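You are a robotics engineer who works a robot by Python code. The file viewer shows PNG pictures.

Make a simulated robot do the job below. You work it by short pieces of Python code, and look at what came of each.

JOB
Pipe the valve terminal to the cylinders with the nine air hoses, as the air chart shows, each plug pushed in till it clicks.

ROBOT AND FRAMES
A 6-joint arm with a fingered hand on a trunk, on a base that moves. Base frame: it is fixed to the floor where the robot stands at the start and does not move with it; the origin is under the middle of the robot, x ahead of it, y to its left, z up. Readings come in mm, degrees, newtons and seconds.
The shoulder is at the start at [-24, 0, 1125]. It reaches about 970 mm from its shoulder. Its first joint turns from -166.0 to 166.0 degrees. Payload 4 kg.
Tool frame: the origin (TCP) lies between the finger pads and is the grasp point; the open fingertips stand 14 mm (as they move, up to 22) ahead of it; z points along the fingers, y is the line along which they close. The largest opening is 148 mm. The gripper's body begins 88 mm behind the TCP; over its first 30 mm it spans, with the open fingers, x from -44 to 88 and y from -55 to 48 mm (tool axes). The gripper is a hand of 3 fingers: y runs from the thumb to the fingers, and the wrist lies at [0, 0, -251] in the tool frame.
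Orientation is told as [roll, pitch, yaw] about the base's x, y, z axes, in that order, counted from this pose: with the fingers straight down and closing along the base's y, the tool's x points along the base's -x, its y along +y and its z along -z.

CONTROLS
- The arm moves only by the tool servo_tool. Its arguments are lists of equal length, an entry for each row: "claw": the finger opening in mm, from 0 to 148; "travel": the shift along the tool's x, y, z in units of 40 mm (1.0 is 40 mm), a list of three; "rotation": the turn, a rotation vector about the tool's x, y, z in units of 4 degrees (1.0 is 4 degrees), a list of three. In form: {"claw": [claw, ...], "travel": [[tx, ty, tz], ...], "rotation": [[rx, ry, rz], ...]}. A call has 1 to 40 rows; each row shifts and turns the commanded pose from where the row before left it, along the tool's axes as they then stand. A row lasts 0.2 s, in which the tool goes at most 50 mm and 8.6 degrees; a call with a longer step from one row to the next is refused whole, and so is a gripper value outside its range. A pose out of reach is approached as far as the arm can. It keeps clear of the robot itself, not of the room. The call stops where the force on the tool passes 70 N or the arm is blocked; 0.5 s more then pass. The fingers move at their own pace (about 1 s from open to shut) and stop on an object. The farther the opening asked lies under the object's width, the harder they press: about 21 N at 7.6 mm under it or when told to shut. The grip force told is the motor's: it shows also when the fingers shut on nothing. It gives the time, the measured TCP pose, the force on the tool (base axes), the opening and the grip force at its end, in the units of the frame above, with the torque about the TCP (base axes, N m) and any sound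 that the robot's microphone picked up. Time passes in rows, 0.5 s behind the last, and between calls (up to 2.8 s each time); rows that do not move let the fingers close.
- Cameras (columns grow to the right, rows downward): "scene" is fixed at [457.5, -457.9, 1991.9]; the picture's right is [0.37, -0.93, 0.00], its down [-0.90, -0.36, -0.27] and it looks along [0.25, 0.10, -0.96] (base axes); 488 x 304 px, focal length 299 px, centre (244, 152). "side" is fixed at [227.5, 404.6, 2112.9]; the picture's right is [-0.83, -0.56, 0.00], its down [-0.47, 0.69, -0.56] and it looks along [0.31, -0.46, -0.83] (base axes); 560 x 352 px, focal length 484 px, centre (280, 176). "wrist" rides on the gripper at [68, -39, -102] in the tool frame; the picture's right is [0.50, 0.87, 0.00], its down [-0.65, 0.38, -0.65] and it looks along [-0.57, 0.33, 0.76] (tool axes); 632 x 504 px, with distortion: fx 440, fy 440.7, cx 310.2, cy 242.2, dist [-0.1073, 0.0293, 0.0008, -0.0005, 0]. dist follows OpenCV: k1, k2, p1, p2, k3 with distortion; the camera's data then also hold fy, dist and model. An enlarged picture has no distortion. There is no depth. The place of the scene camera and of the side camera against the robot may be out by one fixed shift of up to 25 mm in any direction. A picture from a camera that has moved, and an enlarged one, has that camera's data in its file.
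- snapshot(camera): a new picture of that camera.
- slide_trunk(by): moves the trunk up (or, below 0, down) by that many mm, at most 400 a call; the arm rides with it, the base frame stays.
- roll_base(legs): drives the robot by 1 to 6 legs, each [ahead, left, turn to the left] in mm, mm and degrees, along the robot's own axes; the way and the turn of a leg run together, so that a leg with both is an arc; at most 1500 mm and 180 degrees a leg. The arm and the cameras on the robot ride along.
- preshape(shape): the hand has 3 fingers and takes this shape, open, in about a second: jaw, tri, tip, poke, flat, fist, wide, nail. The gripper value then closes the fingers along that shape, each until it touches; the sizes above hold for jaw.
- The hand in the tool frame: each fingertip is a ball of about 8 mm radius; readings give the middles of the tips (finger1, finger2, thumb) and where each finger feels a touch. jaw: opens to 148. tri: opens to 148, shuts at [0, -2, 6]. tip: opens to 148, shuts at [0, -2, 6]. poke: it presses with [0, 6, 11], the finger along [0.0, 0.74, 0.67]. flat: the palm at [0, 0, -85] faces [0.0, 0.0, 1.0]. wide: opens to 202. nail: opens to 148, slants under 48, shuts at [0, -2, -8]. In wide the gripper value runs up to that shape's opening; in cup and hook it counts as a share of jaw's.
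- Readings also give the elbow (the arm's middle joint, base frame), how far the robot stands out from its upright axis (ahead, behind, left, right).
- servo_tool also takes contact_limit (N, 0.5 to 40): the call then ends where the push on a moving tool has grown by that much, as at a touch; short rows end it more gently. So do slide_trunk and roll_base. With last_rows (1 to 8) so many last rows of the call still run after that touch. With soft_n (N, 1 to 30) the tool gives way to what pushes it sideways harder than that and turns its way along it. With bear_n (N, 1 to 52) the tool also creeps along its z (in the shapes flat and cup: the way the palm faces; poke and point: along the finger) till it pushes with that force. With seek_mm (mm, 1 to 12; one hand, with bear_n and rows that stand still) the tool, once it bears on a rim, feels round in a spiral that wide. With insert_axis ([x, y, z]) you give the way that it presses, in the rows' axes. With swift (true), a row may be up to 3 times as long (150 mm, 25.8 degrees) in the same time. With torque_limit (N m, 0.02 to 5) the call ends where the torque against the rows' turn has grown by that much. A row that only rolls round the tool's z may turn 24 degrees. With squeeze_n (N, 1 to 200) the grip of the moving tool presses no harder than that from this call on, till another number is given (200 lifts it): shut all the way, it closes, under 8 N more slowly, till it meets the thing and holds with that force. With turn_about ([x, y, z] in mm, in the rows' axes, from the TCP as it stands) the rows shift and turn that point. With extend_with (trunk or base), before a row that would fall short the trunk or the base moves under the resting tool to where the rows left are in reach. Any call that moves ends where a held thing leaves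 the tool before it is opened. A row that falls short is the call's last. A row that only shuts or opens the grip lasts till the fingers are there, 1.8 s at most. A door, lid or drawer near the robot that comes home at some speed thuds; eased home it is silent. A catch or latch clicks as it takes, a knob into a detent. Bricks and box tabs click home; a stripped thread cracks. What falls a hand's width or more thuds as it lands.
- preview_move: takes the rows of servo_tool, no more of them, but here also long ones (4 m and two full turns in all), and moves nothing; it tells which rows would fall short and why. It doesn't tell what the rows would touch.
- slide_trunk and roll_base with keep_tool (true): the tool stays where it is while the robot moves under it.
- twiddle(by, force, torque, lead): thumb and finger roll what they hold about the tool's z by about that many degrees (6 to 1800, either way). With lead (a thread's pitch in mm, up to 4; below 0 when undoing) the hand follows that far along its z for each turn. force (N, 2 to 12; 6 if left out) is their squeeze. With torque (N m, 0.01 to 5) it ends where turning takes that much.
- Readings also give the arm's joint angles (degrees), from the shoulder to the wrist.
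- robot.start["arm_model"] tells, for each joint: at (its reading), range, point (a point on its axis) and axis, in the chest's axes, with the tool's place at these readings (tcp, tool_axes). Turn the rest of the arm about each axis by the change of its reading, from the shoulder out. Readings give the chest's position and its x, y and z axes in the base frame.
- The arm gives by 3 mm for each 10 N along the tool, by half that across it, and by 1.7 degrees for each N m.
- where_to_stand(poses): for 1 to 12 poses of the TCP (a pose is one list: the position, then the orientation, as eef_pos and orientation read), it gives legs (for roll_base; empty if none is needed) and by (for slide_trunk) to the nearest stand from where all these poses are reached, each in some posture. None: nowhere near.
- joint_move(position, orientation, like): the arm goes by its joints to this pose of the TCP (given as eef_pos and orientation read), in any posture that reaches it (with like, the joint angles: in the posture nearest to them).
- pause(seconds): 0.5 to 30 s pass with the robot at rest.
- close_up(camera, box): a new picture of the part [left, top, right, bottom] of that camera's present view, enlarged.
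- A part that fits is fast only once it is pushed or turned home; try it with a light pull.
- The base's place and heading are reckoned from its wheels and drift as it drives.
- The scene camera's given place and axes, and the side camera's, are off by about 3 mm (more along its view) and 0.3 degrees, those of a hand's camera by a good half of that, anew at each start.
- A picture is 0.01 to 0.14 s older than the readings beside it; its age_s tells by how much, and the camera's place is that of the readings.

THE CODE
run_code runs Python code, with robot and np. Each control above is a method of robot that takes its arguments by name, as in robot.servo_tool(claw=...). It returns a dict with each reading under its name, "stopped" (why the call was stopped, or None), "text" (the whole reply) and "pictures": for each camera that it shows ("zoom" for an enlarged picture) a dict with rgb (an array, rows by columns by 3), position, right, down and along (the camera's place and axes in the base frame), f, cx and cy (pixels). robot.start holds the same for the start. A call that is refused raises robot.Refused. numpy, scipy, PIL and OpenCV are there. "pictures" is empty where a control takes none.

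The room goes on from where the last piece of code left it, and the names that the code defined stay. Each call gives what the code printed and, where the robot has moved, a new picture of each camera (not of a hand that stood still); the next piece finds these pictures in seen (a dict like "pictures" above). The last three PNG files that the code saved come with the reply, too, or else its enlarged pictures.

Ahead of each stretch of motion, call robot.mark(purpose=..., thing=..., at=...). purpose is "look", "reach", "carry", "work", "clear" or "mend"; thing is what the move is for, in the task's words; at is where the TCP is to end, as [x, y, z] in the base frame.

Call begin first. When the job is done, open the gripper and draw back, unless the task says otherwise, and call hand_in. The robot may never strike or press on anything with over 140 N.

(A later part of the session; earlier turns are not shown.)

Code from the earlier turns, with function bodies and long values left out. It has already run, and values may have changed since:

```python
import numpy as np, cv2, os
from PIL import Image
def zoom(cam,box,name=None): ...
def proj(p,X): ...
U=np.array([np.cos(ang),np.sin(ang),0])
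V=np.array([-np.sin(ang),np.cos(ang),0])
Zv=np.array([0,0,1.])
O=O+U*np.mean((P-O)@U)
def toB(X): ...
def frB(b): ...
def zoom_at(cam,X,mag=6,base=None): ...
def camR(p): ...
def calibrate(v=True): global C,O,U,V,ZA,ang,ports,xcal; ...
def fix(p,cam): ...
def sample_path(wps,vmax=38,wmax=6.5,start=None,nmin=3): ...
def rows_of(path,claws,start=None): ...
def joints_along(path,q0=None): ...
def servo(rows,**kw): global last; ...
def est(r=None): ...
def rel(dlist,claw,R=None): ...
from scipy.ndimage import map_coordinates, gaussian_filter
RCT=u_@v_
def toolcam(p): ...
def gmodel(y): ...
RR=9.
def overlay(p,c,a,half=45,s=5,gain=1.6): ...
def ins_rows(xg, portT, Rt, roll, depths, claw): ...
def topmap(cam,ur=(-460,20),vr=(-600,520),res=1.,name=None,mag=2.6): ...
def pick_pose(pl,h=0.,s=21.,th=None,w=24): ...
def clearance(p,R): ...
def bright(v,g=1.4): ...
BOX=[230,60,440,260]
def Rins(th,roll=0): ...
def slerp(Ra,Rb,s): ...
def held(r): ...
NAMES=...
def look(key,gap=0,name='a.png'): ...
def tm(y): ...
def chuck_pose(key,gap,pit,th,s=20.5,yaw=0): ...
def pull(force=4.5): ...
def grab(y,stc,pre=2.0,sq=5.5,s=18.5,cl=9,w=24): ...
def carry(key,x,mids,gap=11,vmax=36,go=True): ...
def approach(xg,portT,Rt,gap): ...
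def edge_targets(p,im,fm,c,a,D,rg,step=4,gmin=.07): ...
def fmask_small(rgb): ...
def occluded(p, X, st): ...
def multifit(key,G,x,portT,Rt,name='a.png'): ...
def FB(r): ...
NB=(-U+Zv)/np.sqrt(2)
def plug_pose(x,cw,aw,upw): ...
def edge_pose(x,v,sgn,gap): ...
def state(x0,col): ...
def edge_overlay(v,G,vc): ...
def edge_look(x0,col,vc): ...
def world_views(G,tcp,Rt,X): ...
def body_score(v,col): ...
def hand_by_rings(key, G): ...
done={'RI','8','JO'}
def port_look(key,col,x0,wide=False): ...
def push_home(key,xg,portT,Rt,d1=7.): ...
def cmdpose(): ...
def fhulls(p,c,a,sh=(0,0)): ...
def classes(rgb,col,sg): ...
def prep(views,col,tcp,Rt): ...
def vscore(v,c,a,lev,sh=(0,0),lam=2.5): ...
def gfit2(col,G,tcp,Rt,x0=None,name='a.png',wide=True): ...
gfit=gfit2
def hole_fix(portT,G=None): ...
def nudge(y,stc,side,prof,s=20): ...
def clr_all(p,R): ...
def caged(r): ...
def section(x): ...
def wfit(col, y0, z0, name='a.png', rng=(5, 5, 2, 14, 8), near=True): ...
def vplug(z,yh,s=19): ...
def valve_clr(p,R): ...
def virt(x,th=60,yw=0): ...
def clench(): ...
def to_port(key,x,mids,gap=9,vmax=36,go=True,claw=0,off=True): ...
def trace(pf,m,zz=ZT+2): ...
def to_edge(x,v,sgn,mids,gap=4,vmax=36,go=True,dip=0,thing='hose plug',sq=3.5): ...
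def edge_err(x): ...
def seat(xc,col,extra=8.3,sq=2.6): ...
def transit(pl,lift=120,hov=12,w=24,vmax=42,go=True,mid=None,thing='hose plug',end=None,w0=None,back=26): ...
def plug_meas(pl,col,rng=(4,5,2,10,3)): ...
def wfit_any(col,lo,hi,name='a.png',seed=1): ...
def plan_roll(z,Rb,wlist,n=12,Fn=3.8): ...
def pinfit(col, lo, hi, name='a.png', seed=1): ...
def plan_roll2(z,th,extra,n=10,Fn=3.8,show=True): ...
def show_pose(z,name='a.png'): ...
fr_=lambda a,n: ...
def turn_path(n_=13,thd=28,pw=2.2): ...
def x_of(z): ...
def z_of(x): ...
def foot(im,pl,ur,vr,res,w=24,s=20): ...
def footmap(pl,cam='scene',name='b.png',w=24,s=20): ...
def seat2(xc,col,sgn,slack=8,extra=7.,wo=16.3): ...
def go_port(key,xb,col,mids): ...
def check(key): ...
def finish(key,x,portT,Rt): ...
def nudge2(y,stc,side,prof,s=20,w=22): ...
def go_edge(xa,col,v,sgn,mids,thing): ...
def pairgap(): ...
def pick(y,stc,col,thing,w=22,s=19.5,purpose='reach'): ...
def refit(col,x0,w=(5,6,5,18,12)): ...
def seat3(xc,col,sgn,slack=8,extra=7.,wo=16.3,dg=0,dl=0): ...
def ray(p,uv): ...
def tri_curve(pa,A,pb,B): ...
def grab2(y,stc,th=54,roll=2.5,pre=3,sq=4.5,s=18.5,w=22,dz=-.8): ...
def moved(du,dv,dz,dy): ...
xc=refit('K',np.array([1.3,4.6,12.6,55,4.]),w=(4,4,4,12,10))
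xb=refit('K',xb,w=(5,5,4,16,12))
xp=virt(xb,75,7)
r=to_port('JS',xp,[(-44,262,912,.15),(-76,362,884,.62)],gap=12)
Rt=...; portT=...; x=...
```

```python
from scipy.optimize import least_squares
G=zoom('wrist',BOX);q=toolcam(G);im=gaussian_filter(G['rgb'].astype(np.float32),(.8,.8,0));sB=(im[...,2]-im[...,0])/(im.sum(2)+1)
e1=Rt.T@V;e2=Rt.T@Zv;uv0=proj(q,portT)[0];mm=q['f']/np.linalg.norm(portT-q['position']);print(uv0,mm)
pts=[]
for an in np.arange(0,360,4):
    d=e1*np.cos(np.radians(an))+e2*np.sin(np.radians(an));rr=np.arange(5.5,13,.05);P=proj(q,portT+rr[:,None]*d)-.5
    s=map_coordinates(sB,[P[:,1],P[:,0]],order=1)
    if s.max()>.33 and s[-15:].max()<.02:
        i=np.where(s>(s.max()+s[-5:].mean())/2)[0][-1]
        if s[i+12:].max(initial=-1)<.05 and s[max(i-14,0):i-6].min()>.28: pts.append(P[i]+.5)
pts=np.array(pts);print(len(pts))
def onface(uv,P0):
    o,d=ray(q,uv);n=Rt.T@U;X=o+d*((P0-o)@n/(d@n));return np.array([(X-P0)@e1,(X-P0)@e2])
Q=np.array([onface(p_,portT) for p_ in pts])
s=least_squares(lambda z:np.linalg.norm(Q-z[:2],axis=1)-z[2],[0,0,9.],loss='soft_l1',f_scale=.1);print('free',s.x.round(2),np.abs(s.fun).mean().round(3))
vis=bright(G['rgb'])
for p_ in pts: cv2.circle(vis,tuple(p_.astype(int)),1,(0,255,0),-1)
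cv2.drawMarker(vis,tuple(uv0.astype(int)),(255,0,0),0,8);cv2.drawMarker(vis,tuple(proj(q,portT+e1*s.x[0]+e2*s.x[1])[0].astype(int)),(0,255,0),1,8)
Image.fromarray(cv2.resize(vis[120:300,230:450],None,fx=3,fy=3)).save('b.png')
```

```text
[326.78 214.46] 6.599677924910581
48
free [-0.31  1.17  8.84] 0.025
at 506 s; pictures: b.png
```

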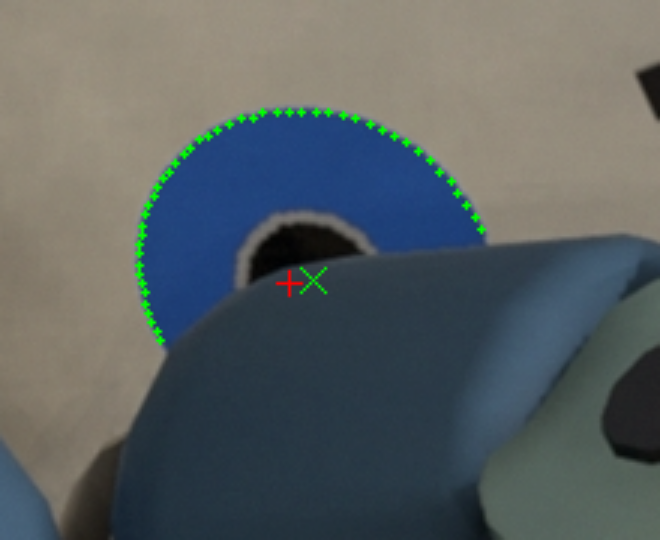

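```python
print(RR);sh=V*s.x[0]+Zv*s.x[1]+U*.5;p=est()[0]-sh
x=gfit('K',G,p,Rt,x,wide=False);portT2=Rt.T@(ports['JS']-p)
o,d=ray(q,proj(q,portT+e1*s.x[0]+e2*s.x[1])[0]);portT2=o+d*((portT2-o)@d)
c,a,D=gmodel(x);tip=c+a*(D['L']/2+D['pl']);print('port-tip',toB(O+Rt@(portT2-tip)).round(2),'dir',toB(O+Rt@a).round(3));section(x)
```

```text
9.0
gfit2 [ 4.2 -2.7  9.7 80.7  5.9] z [ 2.5 -1.2  5.3 80.7  5.9  0.4 -0.7  0.4 -0.1] score 471 finger s [16.5, 18.6, 21.4] tip [ 6.5 -6.3 31.7]
port-tip [10.7   2.23  2.35] dir [ 1.    0.02 -0.09]
plug(u,z-ZE) [-32.6, -60.4] tips [[-35.3, -50.3], [-38.9, -69.5], [-41.8, -66.0]] angle,dist [(60, 11.3), (-56, 11.6), (-31, 12.4)]
at 506 s; pictures: a.png
```

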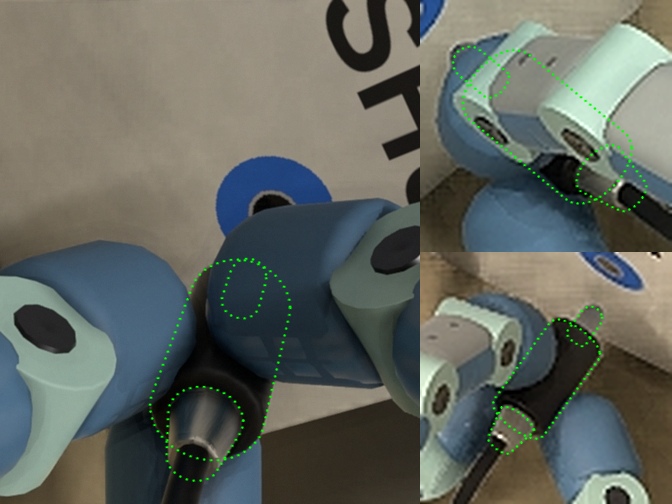

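```python
portA=portT2+Rt.T@(Zv*.7+V*.4)
rows,path=ins_rows(x,portA,Rt,0,[-2.5],0)
p0,Ra=est();W=[(p0+Ra@a_,Ra@b_) for a_,b_ in path];print([clearance(*q_) for q_ in W],joints_along([(p0,Ra)]+W)[-1].round())
assert min(clearance(*q_)[1] for q_ in W)>8
robot.mark(purpose='work',thing='hose plug into '+NAMES['JS'],at=(W[-1][0]+U*12).tolist())
r=servo(rows,contact_limit=8,squeeze_n=200)
G=zoom('wrist',BOX);Rt=camR(G)@RCT.T;p=est()[0]-sh
x=gfit('K',G,p,Rt,x,wide=False);portT2=Rt.T@(ports['JS']-p)
c,a,D=gmodel(x);tip=c+a*(D['L']/2+D['pl']);print('port-tip',toB(O+Rt@(portT2-tip)).round(2),'dir',toB(O+Rt@a).round(3));section(x)
X=ports['JS']-U*8
Image.fromarray(np.hstack([overlay(fix(zoom_at(c_,X),c_),p+Rt@c,Rt@a,42,6,1.2)[0] for c_ in ('side','scene')])).save('b.png')
```

```text
[(22, 21), (20, 17), (17, 17)] [-41.  74.  71.  41. -60.  39.   0.]
t 507.0 stop None B [-34.7 397.2 830.3] F [-1.4 -0.4 -0.6] w 12.3 ff 14.7 q [-41  74  71  40 -60  39] {}
  tips [[-2.0, -11.8, 5.3], [10.2, 7.7, 5.1], [-7.1, 5.0, 3.6]] touch [[0.5, -7.9, 5.1], [7.5, 3.2, 5.5], [-3.0, 2.4, 2.5]]
gfit2 [ 4.3 -2.3 10.2 81.2  6. ] z [ 2.  -0.3  6.  81.2  6.   0.4 -0.3  0.1  0. ] score 449 finger s [17.0, 18.9, 21.8] tip [ 6.6 -5.7 32.2]
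port-tip [ 2.27 -2.28 -0.13] dir [ 1.    0.01 -0.01]
plug(u,z-ZE) [-24.1, -59.6] tips [[-28.1, -49.3], [-30.1, -68.8], [-33.0, -65.6]] angle,dist [(61, 11.8), (-55, 11.2), (-29, 12.3)]
at 507 s; pictures: scene, wrist, side, a.png, b.png
```

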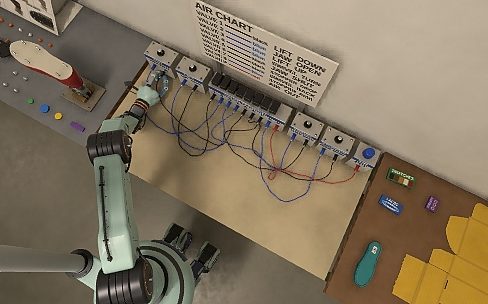

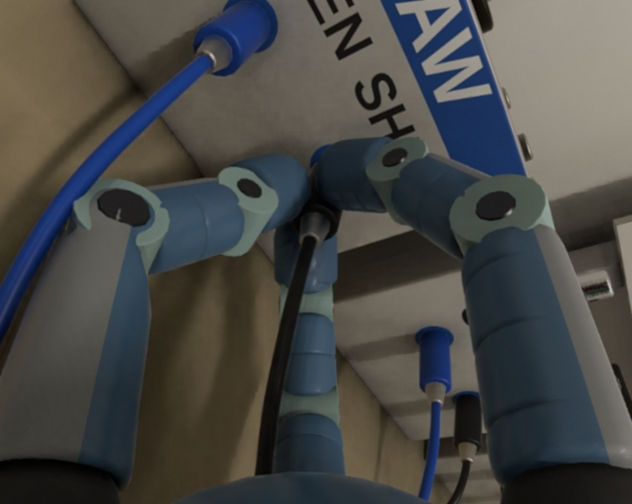

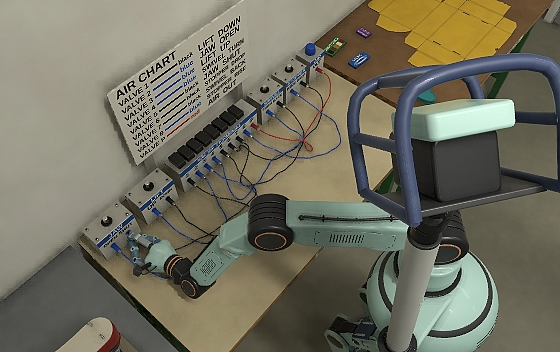

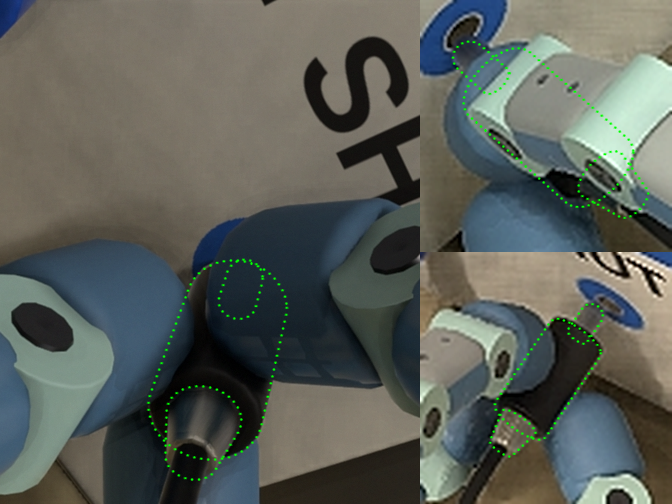

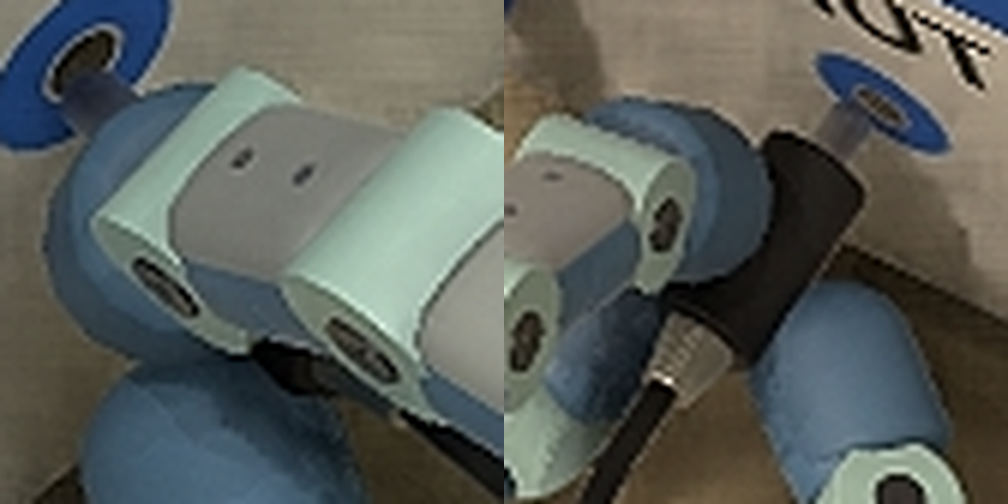

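```python
r=servo(rel([-V*2.3+Zv*.1],0),squeeze_n=200)
def lineup():
    global x,Rt,portT2
    G=zoom('wrist',BOX);Rt=camR(G)@RCT.T;p=est()[0]-sh
    x=gfit('K',G,p,Rt,x,wide=False);portT2=Rt.T@(ports['JS']-p)
    c,a,D=gmodel(x);tip=c+a*(D['L']/2+D['pl']);e=toB(O+Rt@(portT2-tip));print('port-tip',e.round(2),'dir',toB(O+Rt@a).round(3));section(x)
    Image.fromarray(np.hstack([overlay(fix(zoom_at(c_,ports['JS']-U*8),c_),p+Rt@c,Rt@a,42,6,1.2)[0] for c_ in ('side','scene')])).save('b.png');return e
e=lineup()
```

```text
t 507.7 stop None B [-36.  393.7 831.1] F [-0.3  0.1  0.1] w 12.3 ff 15.1 q [-41  74  72  40 -61  39] {}
  tips [[-2.0, -11.8, 5.3], [10.2, 7.7, 5.1], [-7.1, 5.0, 3.6]] touch [[0.2, -7.9, 5.5], [8.3, 3.9, 5.6], [-3.6, 2.0, 3.8]]
gfit2 [ 4.2 -2.4 10.1 80.7  5.7] z [ 2.  -0.6  5.2 80.7  5.7  0.2 -0.1 -0.  -0. ] score 457 finger s [16.8, 18.9, 21.7] tip [ 6.4 -6.  32.1]
port-tip [ 3.18  0.13 -1.08] dir [1.   0.01 0.  ]
plug(u,z-ZE) [-25.0, -58.9] tips [[-28.9, -48.8], [-30.9, -68.2], [-33.8, -65.0]] angle,dist [(61, 11.6), (-55, 11.4), (-30, 12.2)]
at 508 s; pictures: scene, wrist, side, a.png, b.png
```

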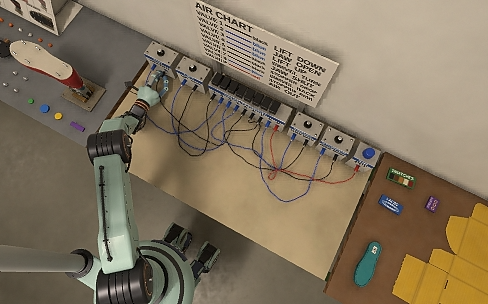

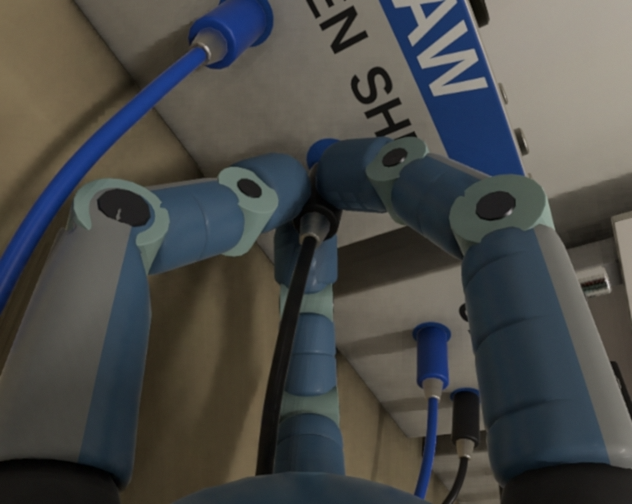

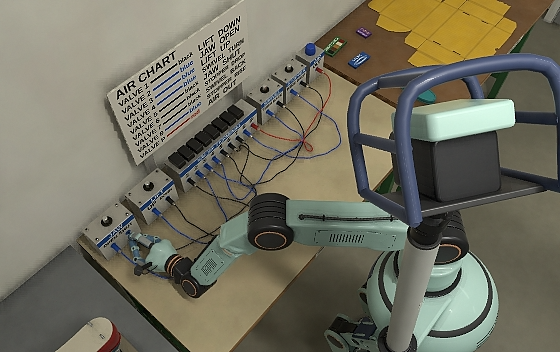

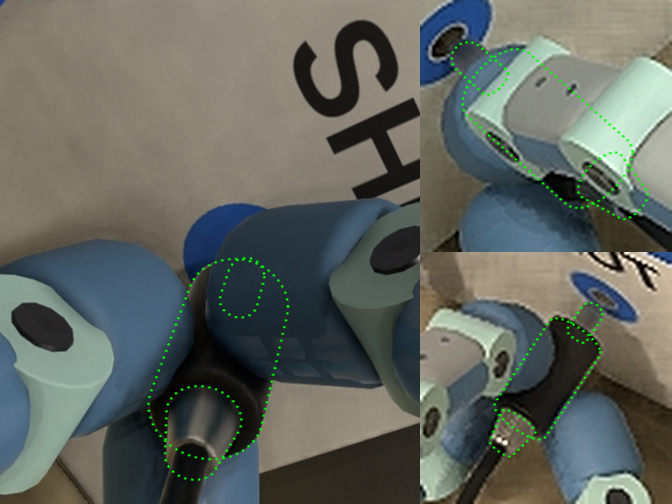

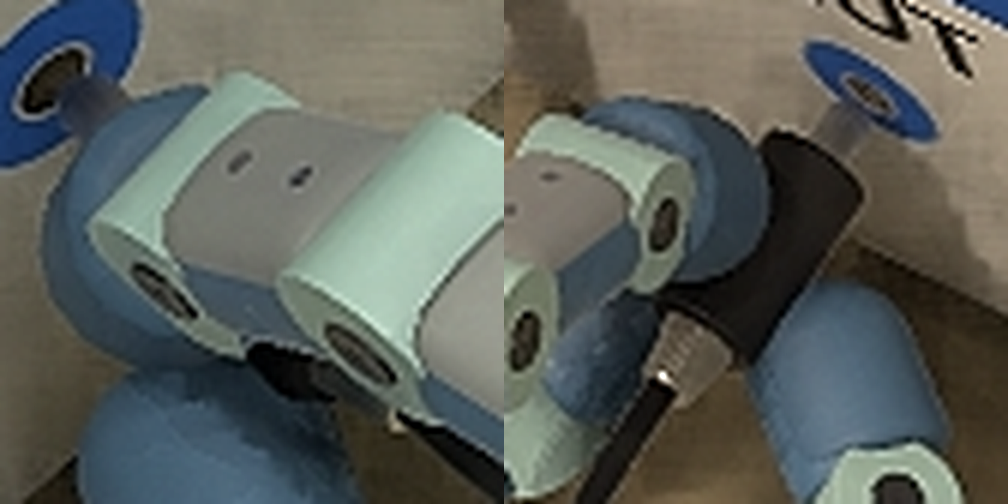

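```python
r=push_home('JS',x,portT2+Rt.T@(Zv*.4),Rt)
if 'heard' in r: check('JS')
look('JS')
```

```text
t 509.2 stop None B [-29.1 393.8 829.2] F [-4.9  0.9 -0.8] w 12.6 ff 21.0 q [-40  74  70  40 -60  38] {}
  tips [[-2.0, -11.3, 3.9], [10.2, 7.7, 5.1], [-7.3, 4.2, 3.0]] touch [[-0.2, -8.0, 5.3], [7.9, 3.5, 4.4], [-3.6, 2.2, 3.0]]
t 510.1 stop None B [-22.2 394.9 830. ] F [-12.4  -0.9   2.5] w 12.6 ff 20.9 q [-40  75  68  40 -59  37] {'heard': 'snap'}
  tips [[-2.6, -12.3, 4.1], [10.2, 7.7, 5.1], [-7.3, 4.2, 3.0]] touch [[-0.4, -7.9, 7.1], [7.5, 3.5, 4.0], [-2.6, 1.4, 2.0]]
t 511.3 stop None B [-24.4 395.2 828.7] F [ 5.2  0.9 -0.2] w 11.4 ff 21.2 q [-40  75  69  40 -60  38] {}
  tips [[-3.2, -12.3, 4.6], [10.2, 7.7, 5.1], [-6.9, 4.7, 4.0]] touch [[-0.4, -7.9, 4.7], [8.2, 3.7, 4.7], [-2.9, 1.8, 2.9]]
pull 5.2 True
at 511 s; pictures: scene, wrist, side, a.png
```

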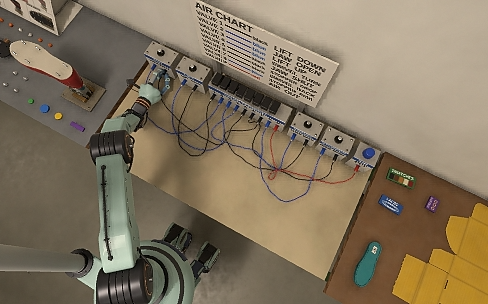

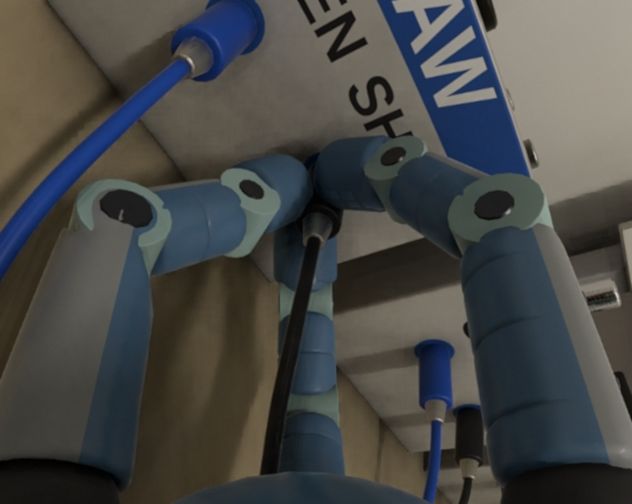

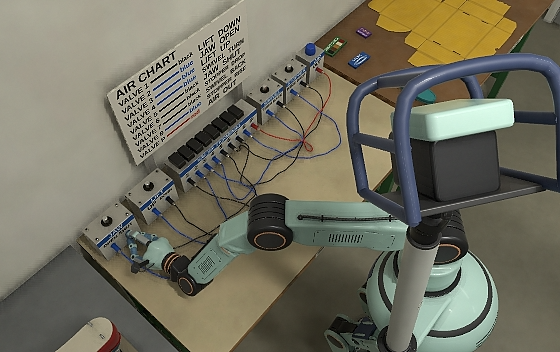

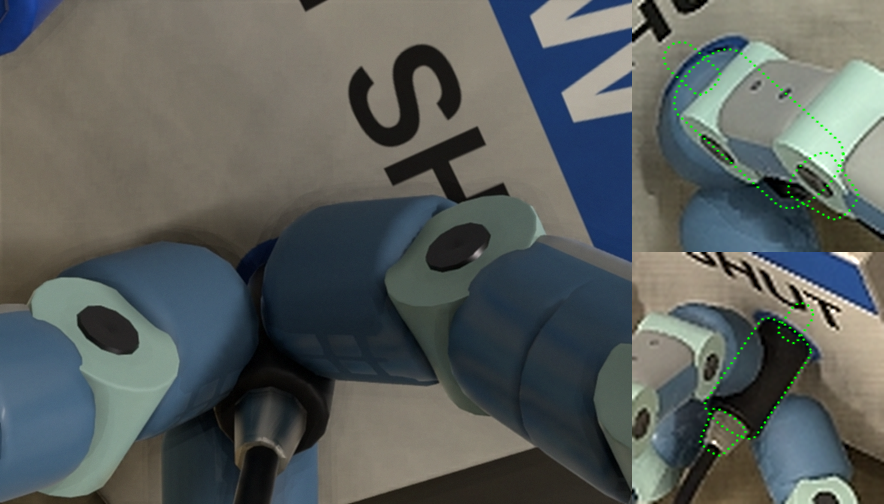

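```python
p0,Ra=est();sc_=cmdpose();b0=toB(p0);Rh=pick_pose([0,0,-10],th=58)[1]
ph=frB([-200,385,985]);wp=[(p0-U*34+Zv*4,Ra),(frB([-88,392,895]),slerp(Ra,Rh,.3)),(ph,Rh)]
path,fr=sample_path(wp,vmax=36,wmax=8,start=(p0,Ra));path=[(p0,Ra)]+path;J=joints_along(path)
print(len(path),J.min(0).round(),J.max(0).round(),np.abs(np.diff(J,axis=0)).max(0).round(),[clearance(*q_) for q_ in path])
assert J[:,6].max()<1 and np.abs(np.diff(J,axis=0)).max()<20
robot.mark(purpose='clear',thing='black hose plug in JAW SHUT',at=ph.tolist())
r=servo(rows_of(path,[24]*5+[60]*(len(path)-5),sc_))
topmap('scene',ur=(-320,20),name='b.png');topmap('side',ur=(-320,20),name='c.png');print(sorted(done),len(done))
```

```text
10 [-57.  40.  69.  40. -64.  14.   0.] [-40.  75.  98.  89. -55.  40.   0.] [3. 7. 7. 9. 3. 6. 0.] [(6, 15), (14, 15), (39, 19), (56, 55), (72, 91), (103, 120), (135, 146), (169, 168), (193, 181), (201, 184)]
t 513.8 stop None B [-198.4  384.7  986.7] F [-0.3  0.1  0.2] w 59.1 ff 0.0 q [-57  40  98  90 -56  14] {}
  tips [[0.1, -38.3, 6.1], [33.2, 18.9, 6.7], [-31.6, 18.1, 6.3]] touch []
['1', '2', '3', '4', '5', '6', '7', '8', 'AO', 'DR', 'JO', 'JS', 'LD', 'LU', 'P', 'RI', 'SB', 'ST'] 18
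at 514 s; pictures: scene, wrist, side, b.png, c.png
```

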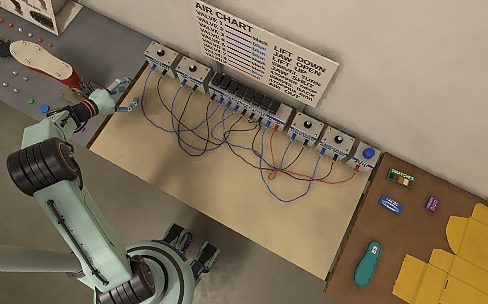

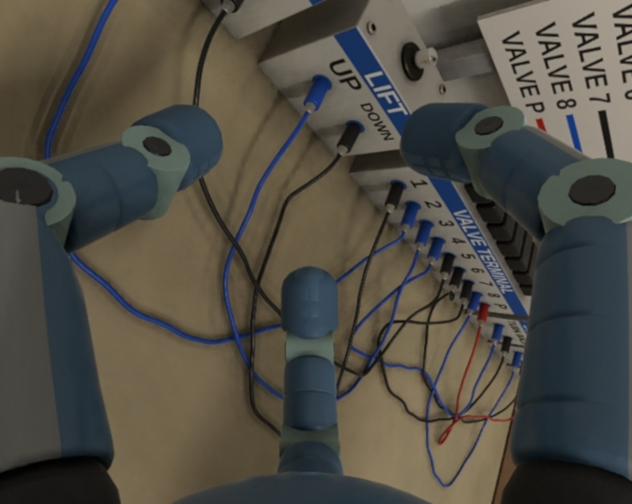

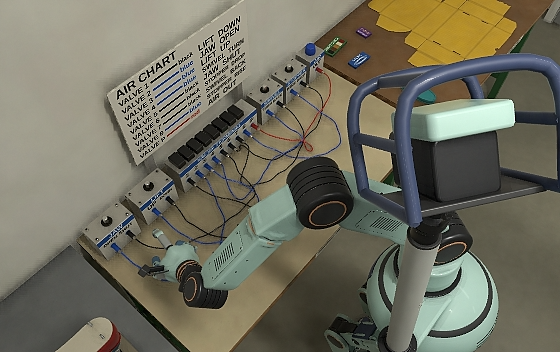

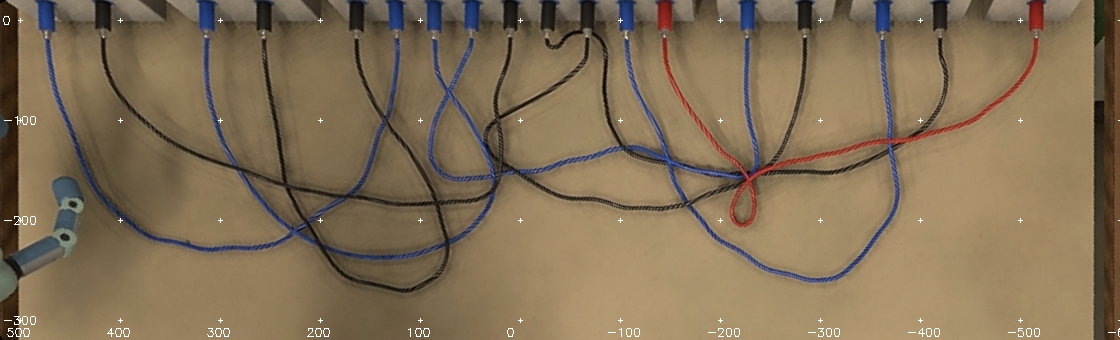

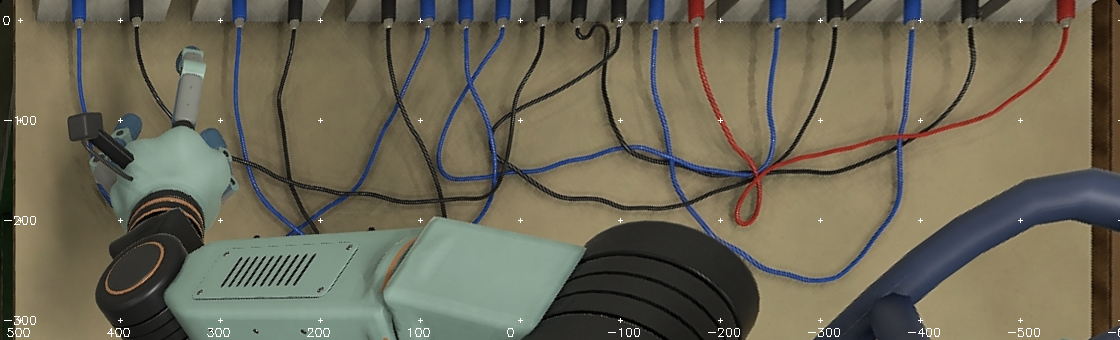

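```python
A=bright(zoom('side',[100,25,300,170])['rgb']);B_=bright(zoom('scene',[190,20,345,115])['rgb'])
Image.fromarray(np.hstack([cv2.resize(A,(640,int(640*A.shape[0]/A.shape[1])))[:390],cv2.resize(B_,(640,int(640*B_.shape[0]/B_.shape[1])))[:390]])).save('a.png')
order=['JO','JS','LU','LD','1','2','3','4','5','6','7','8','P','ST','SB','RI','DR','AO'];T={'side':[],'scene':[]}
for k in order:
    for c_ in T:
        cc=ports[k]-U*13.3;t=overlay(fix(zoom_at(c_,cc),c_),cc,U,46,2,1.25)[1].copy();cv2.putText(t,k,(4,18),0,.6,(255,255,0),2);T[c_].append(t)
for c_,n_ in (('scene','b.png'),('side','c.png')):
    Image.fromarray(np.vstack([np.hstack(T[c_][i:i+6]) for i in (0,6,12)])).save(n_)
```

```text
at 514 s; pictures: a.png, b.png, c.png
```

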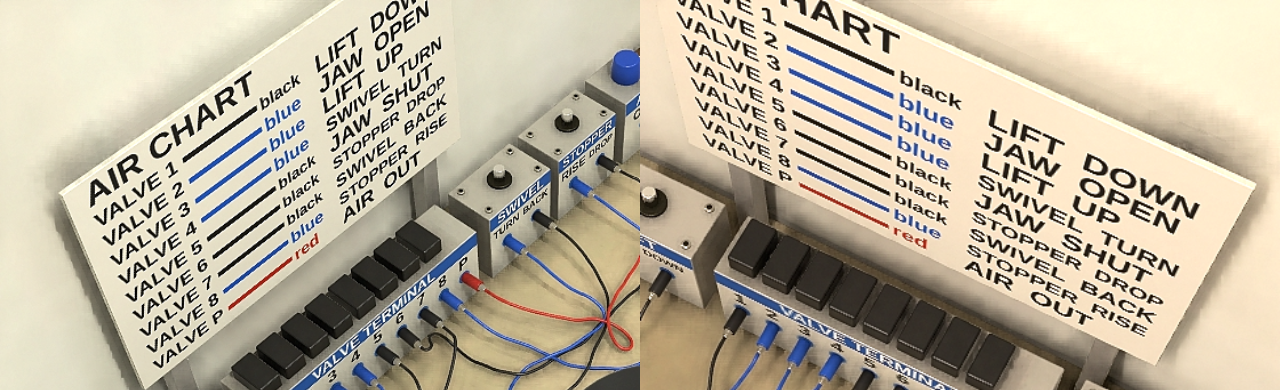

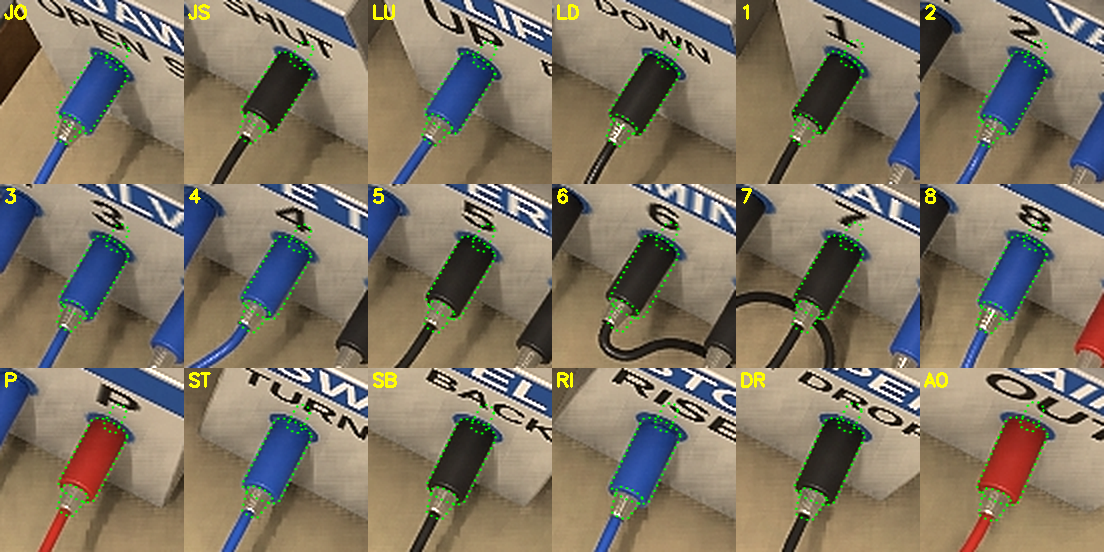

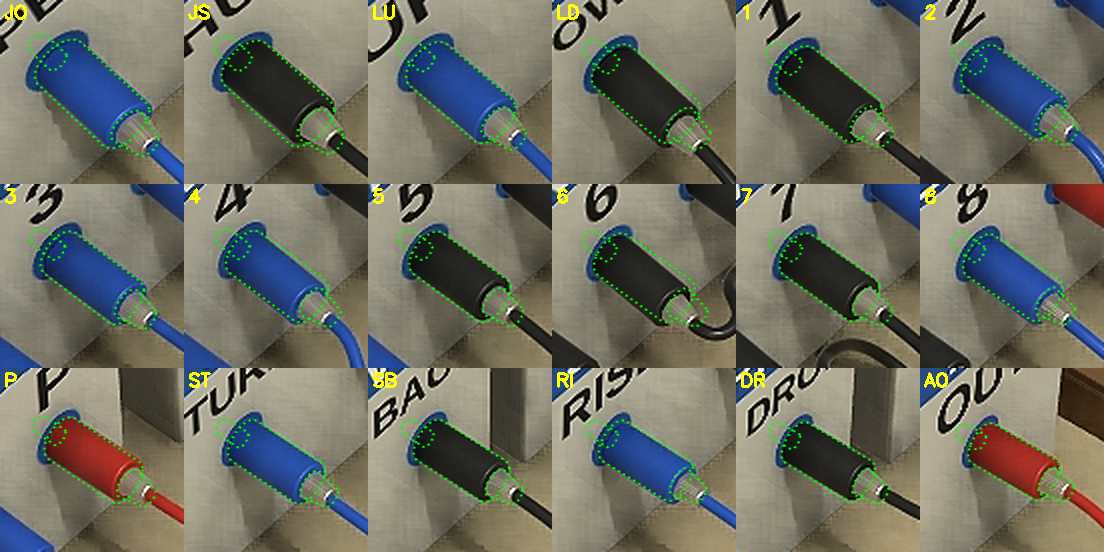

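```python
Image.fromarray(topmap('side',ur=(-280,10),vr=(-440,60),res=.42,mag=5)).save('a.png')
Image.fromarray(topmap('scene',ur=(-290,10),vr=(-60,490),res=.46,mag=5)).save('b.png')
s0=robot.start['pictures']['scene']['rgb'];s1=robot.snapshot(camera='scene')['pictures']['scene']['rgb'];d0=robot.start['pictures']['side']['rgb'];d1=robot.snapshot(camera='side')['pictures']['side']['rgb']
Image.fromarray(np.vstack([np.hstack([cv2.resize(s0,(560,349)),cv2.resize(s1,(560,349))]),np.hstack([d0,d1])])).save('c.png')
```

```text
at 514 s; pictures: a.png, b.png, c.png
```

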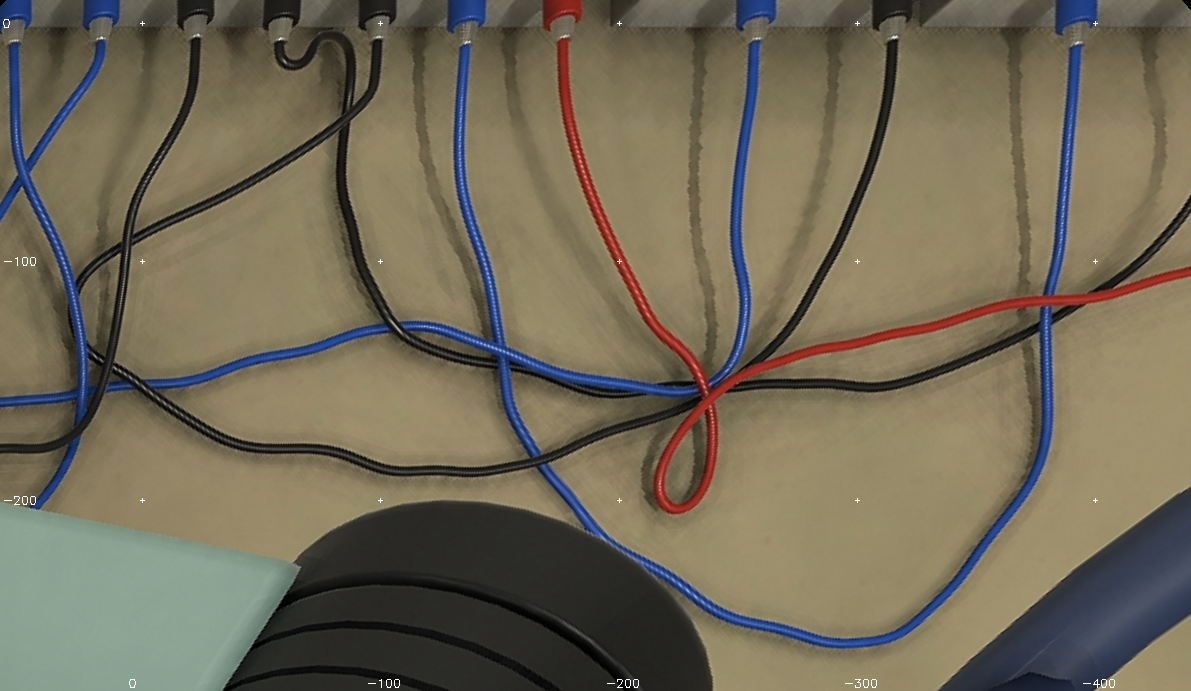

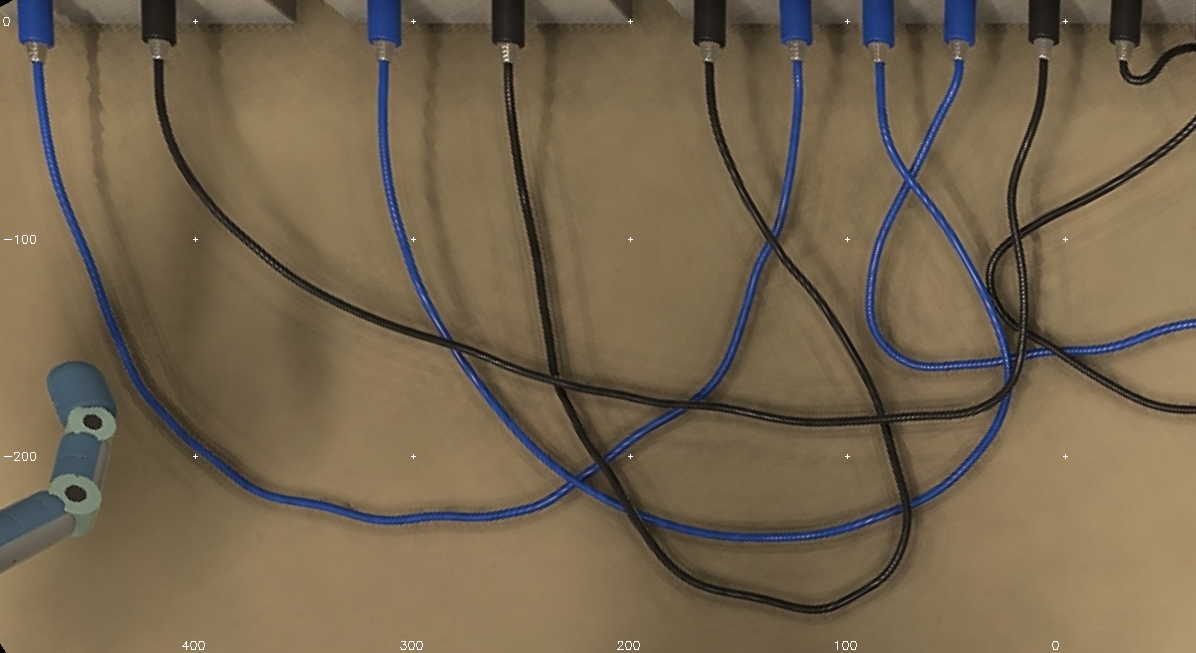

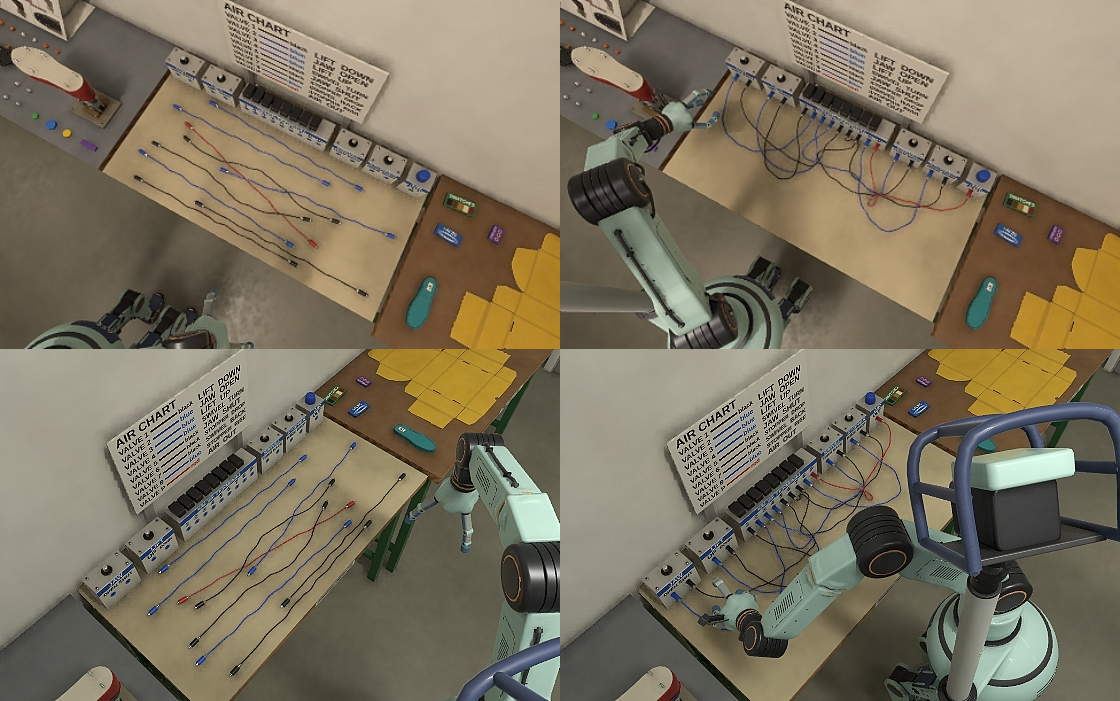

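Request:
hand_in()

```text
Handed in.
```

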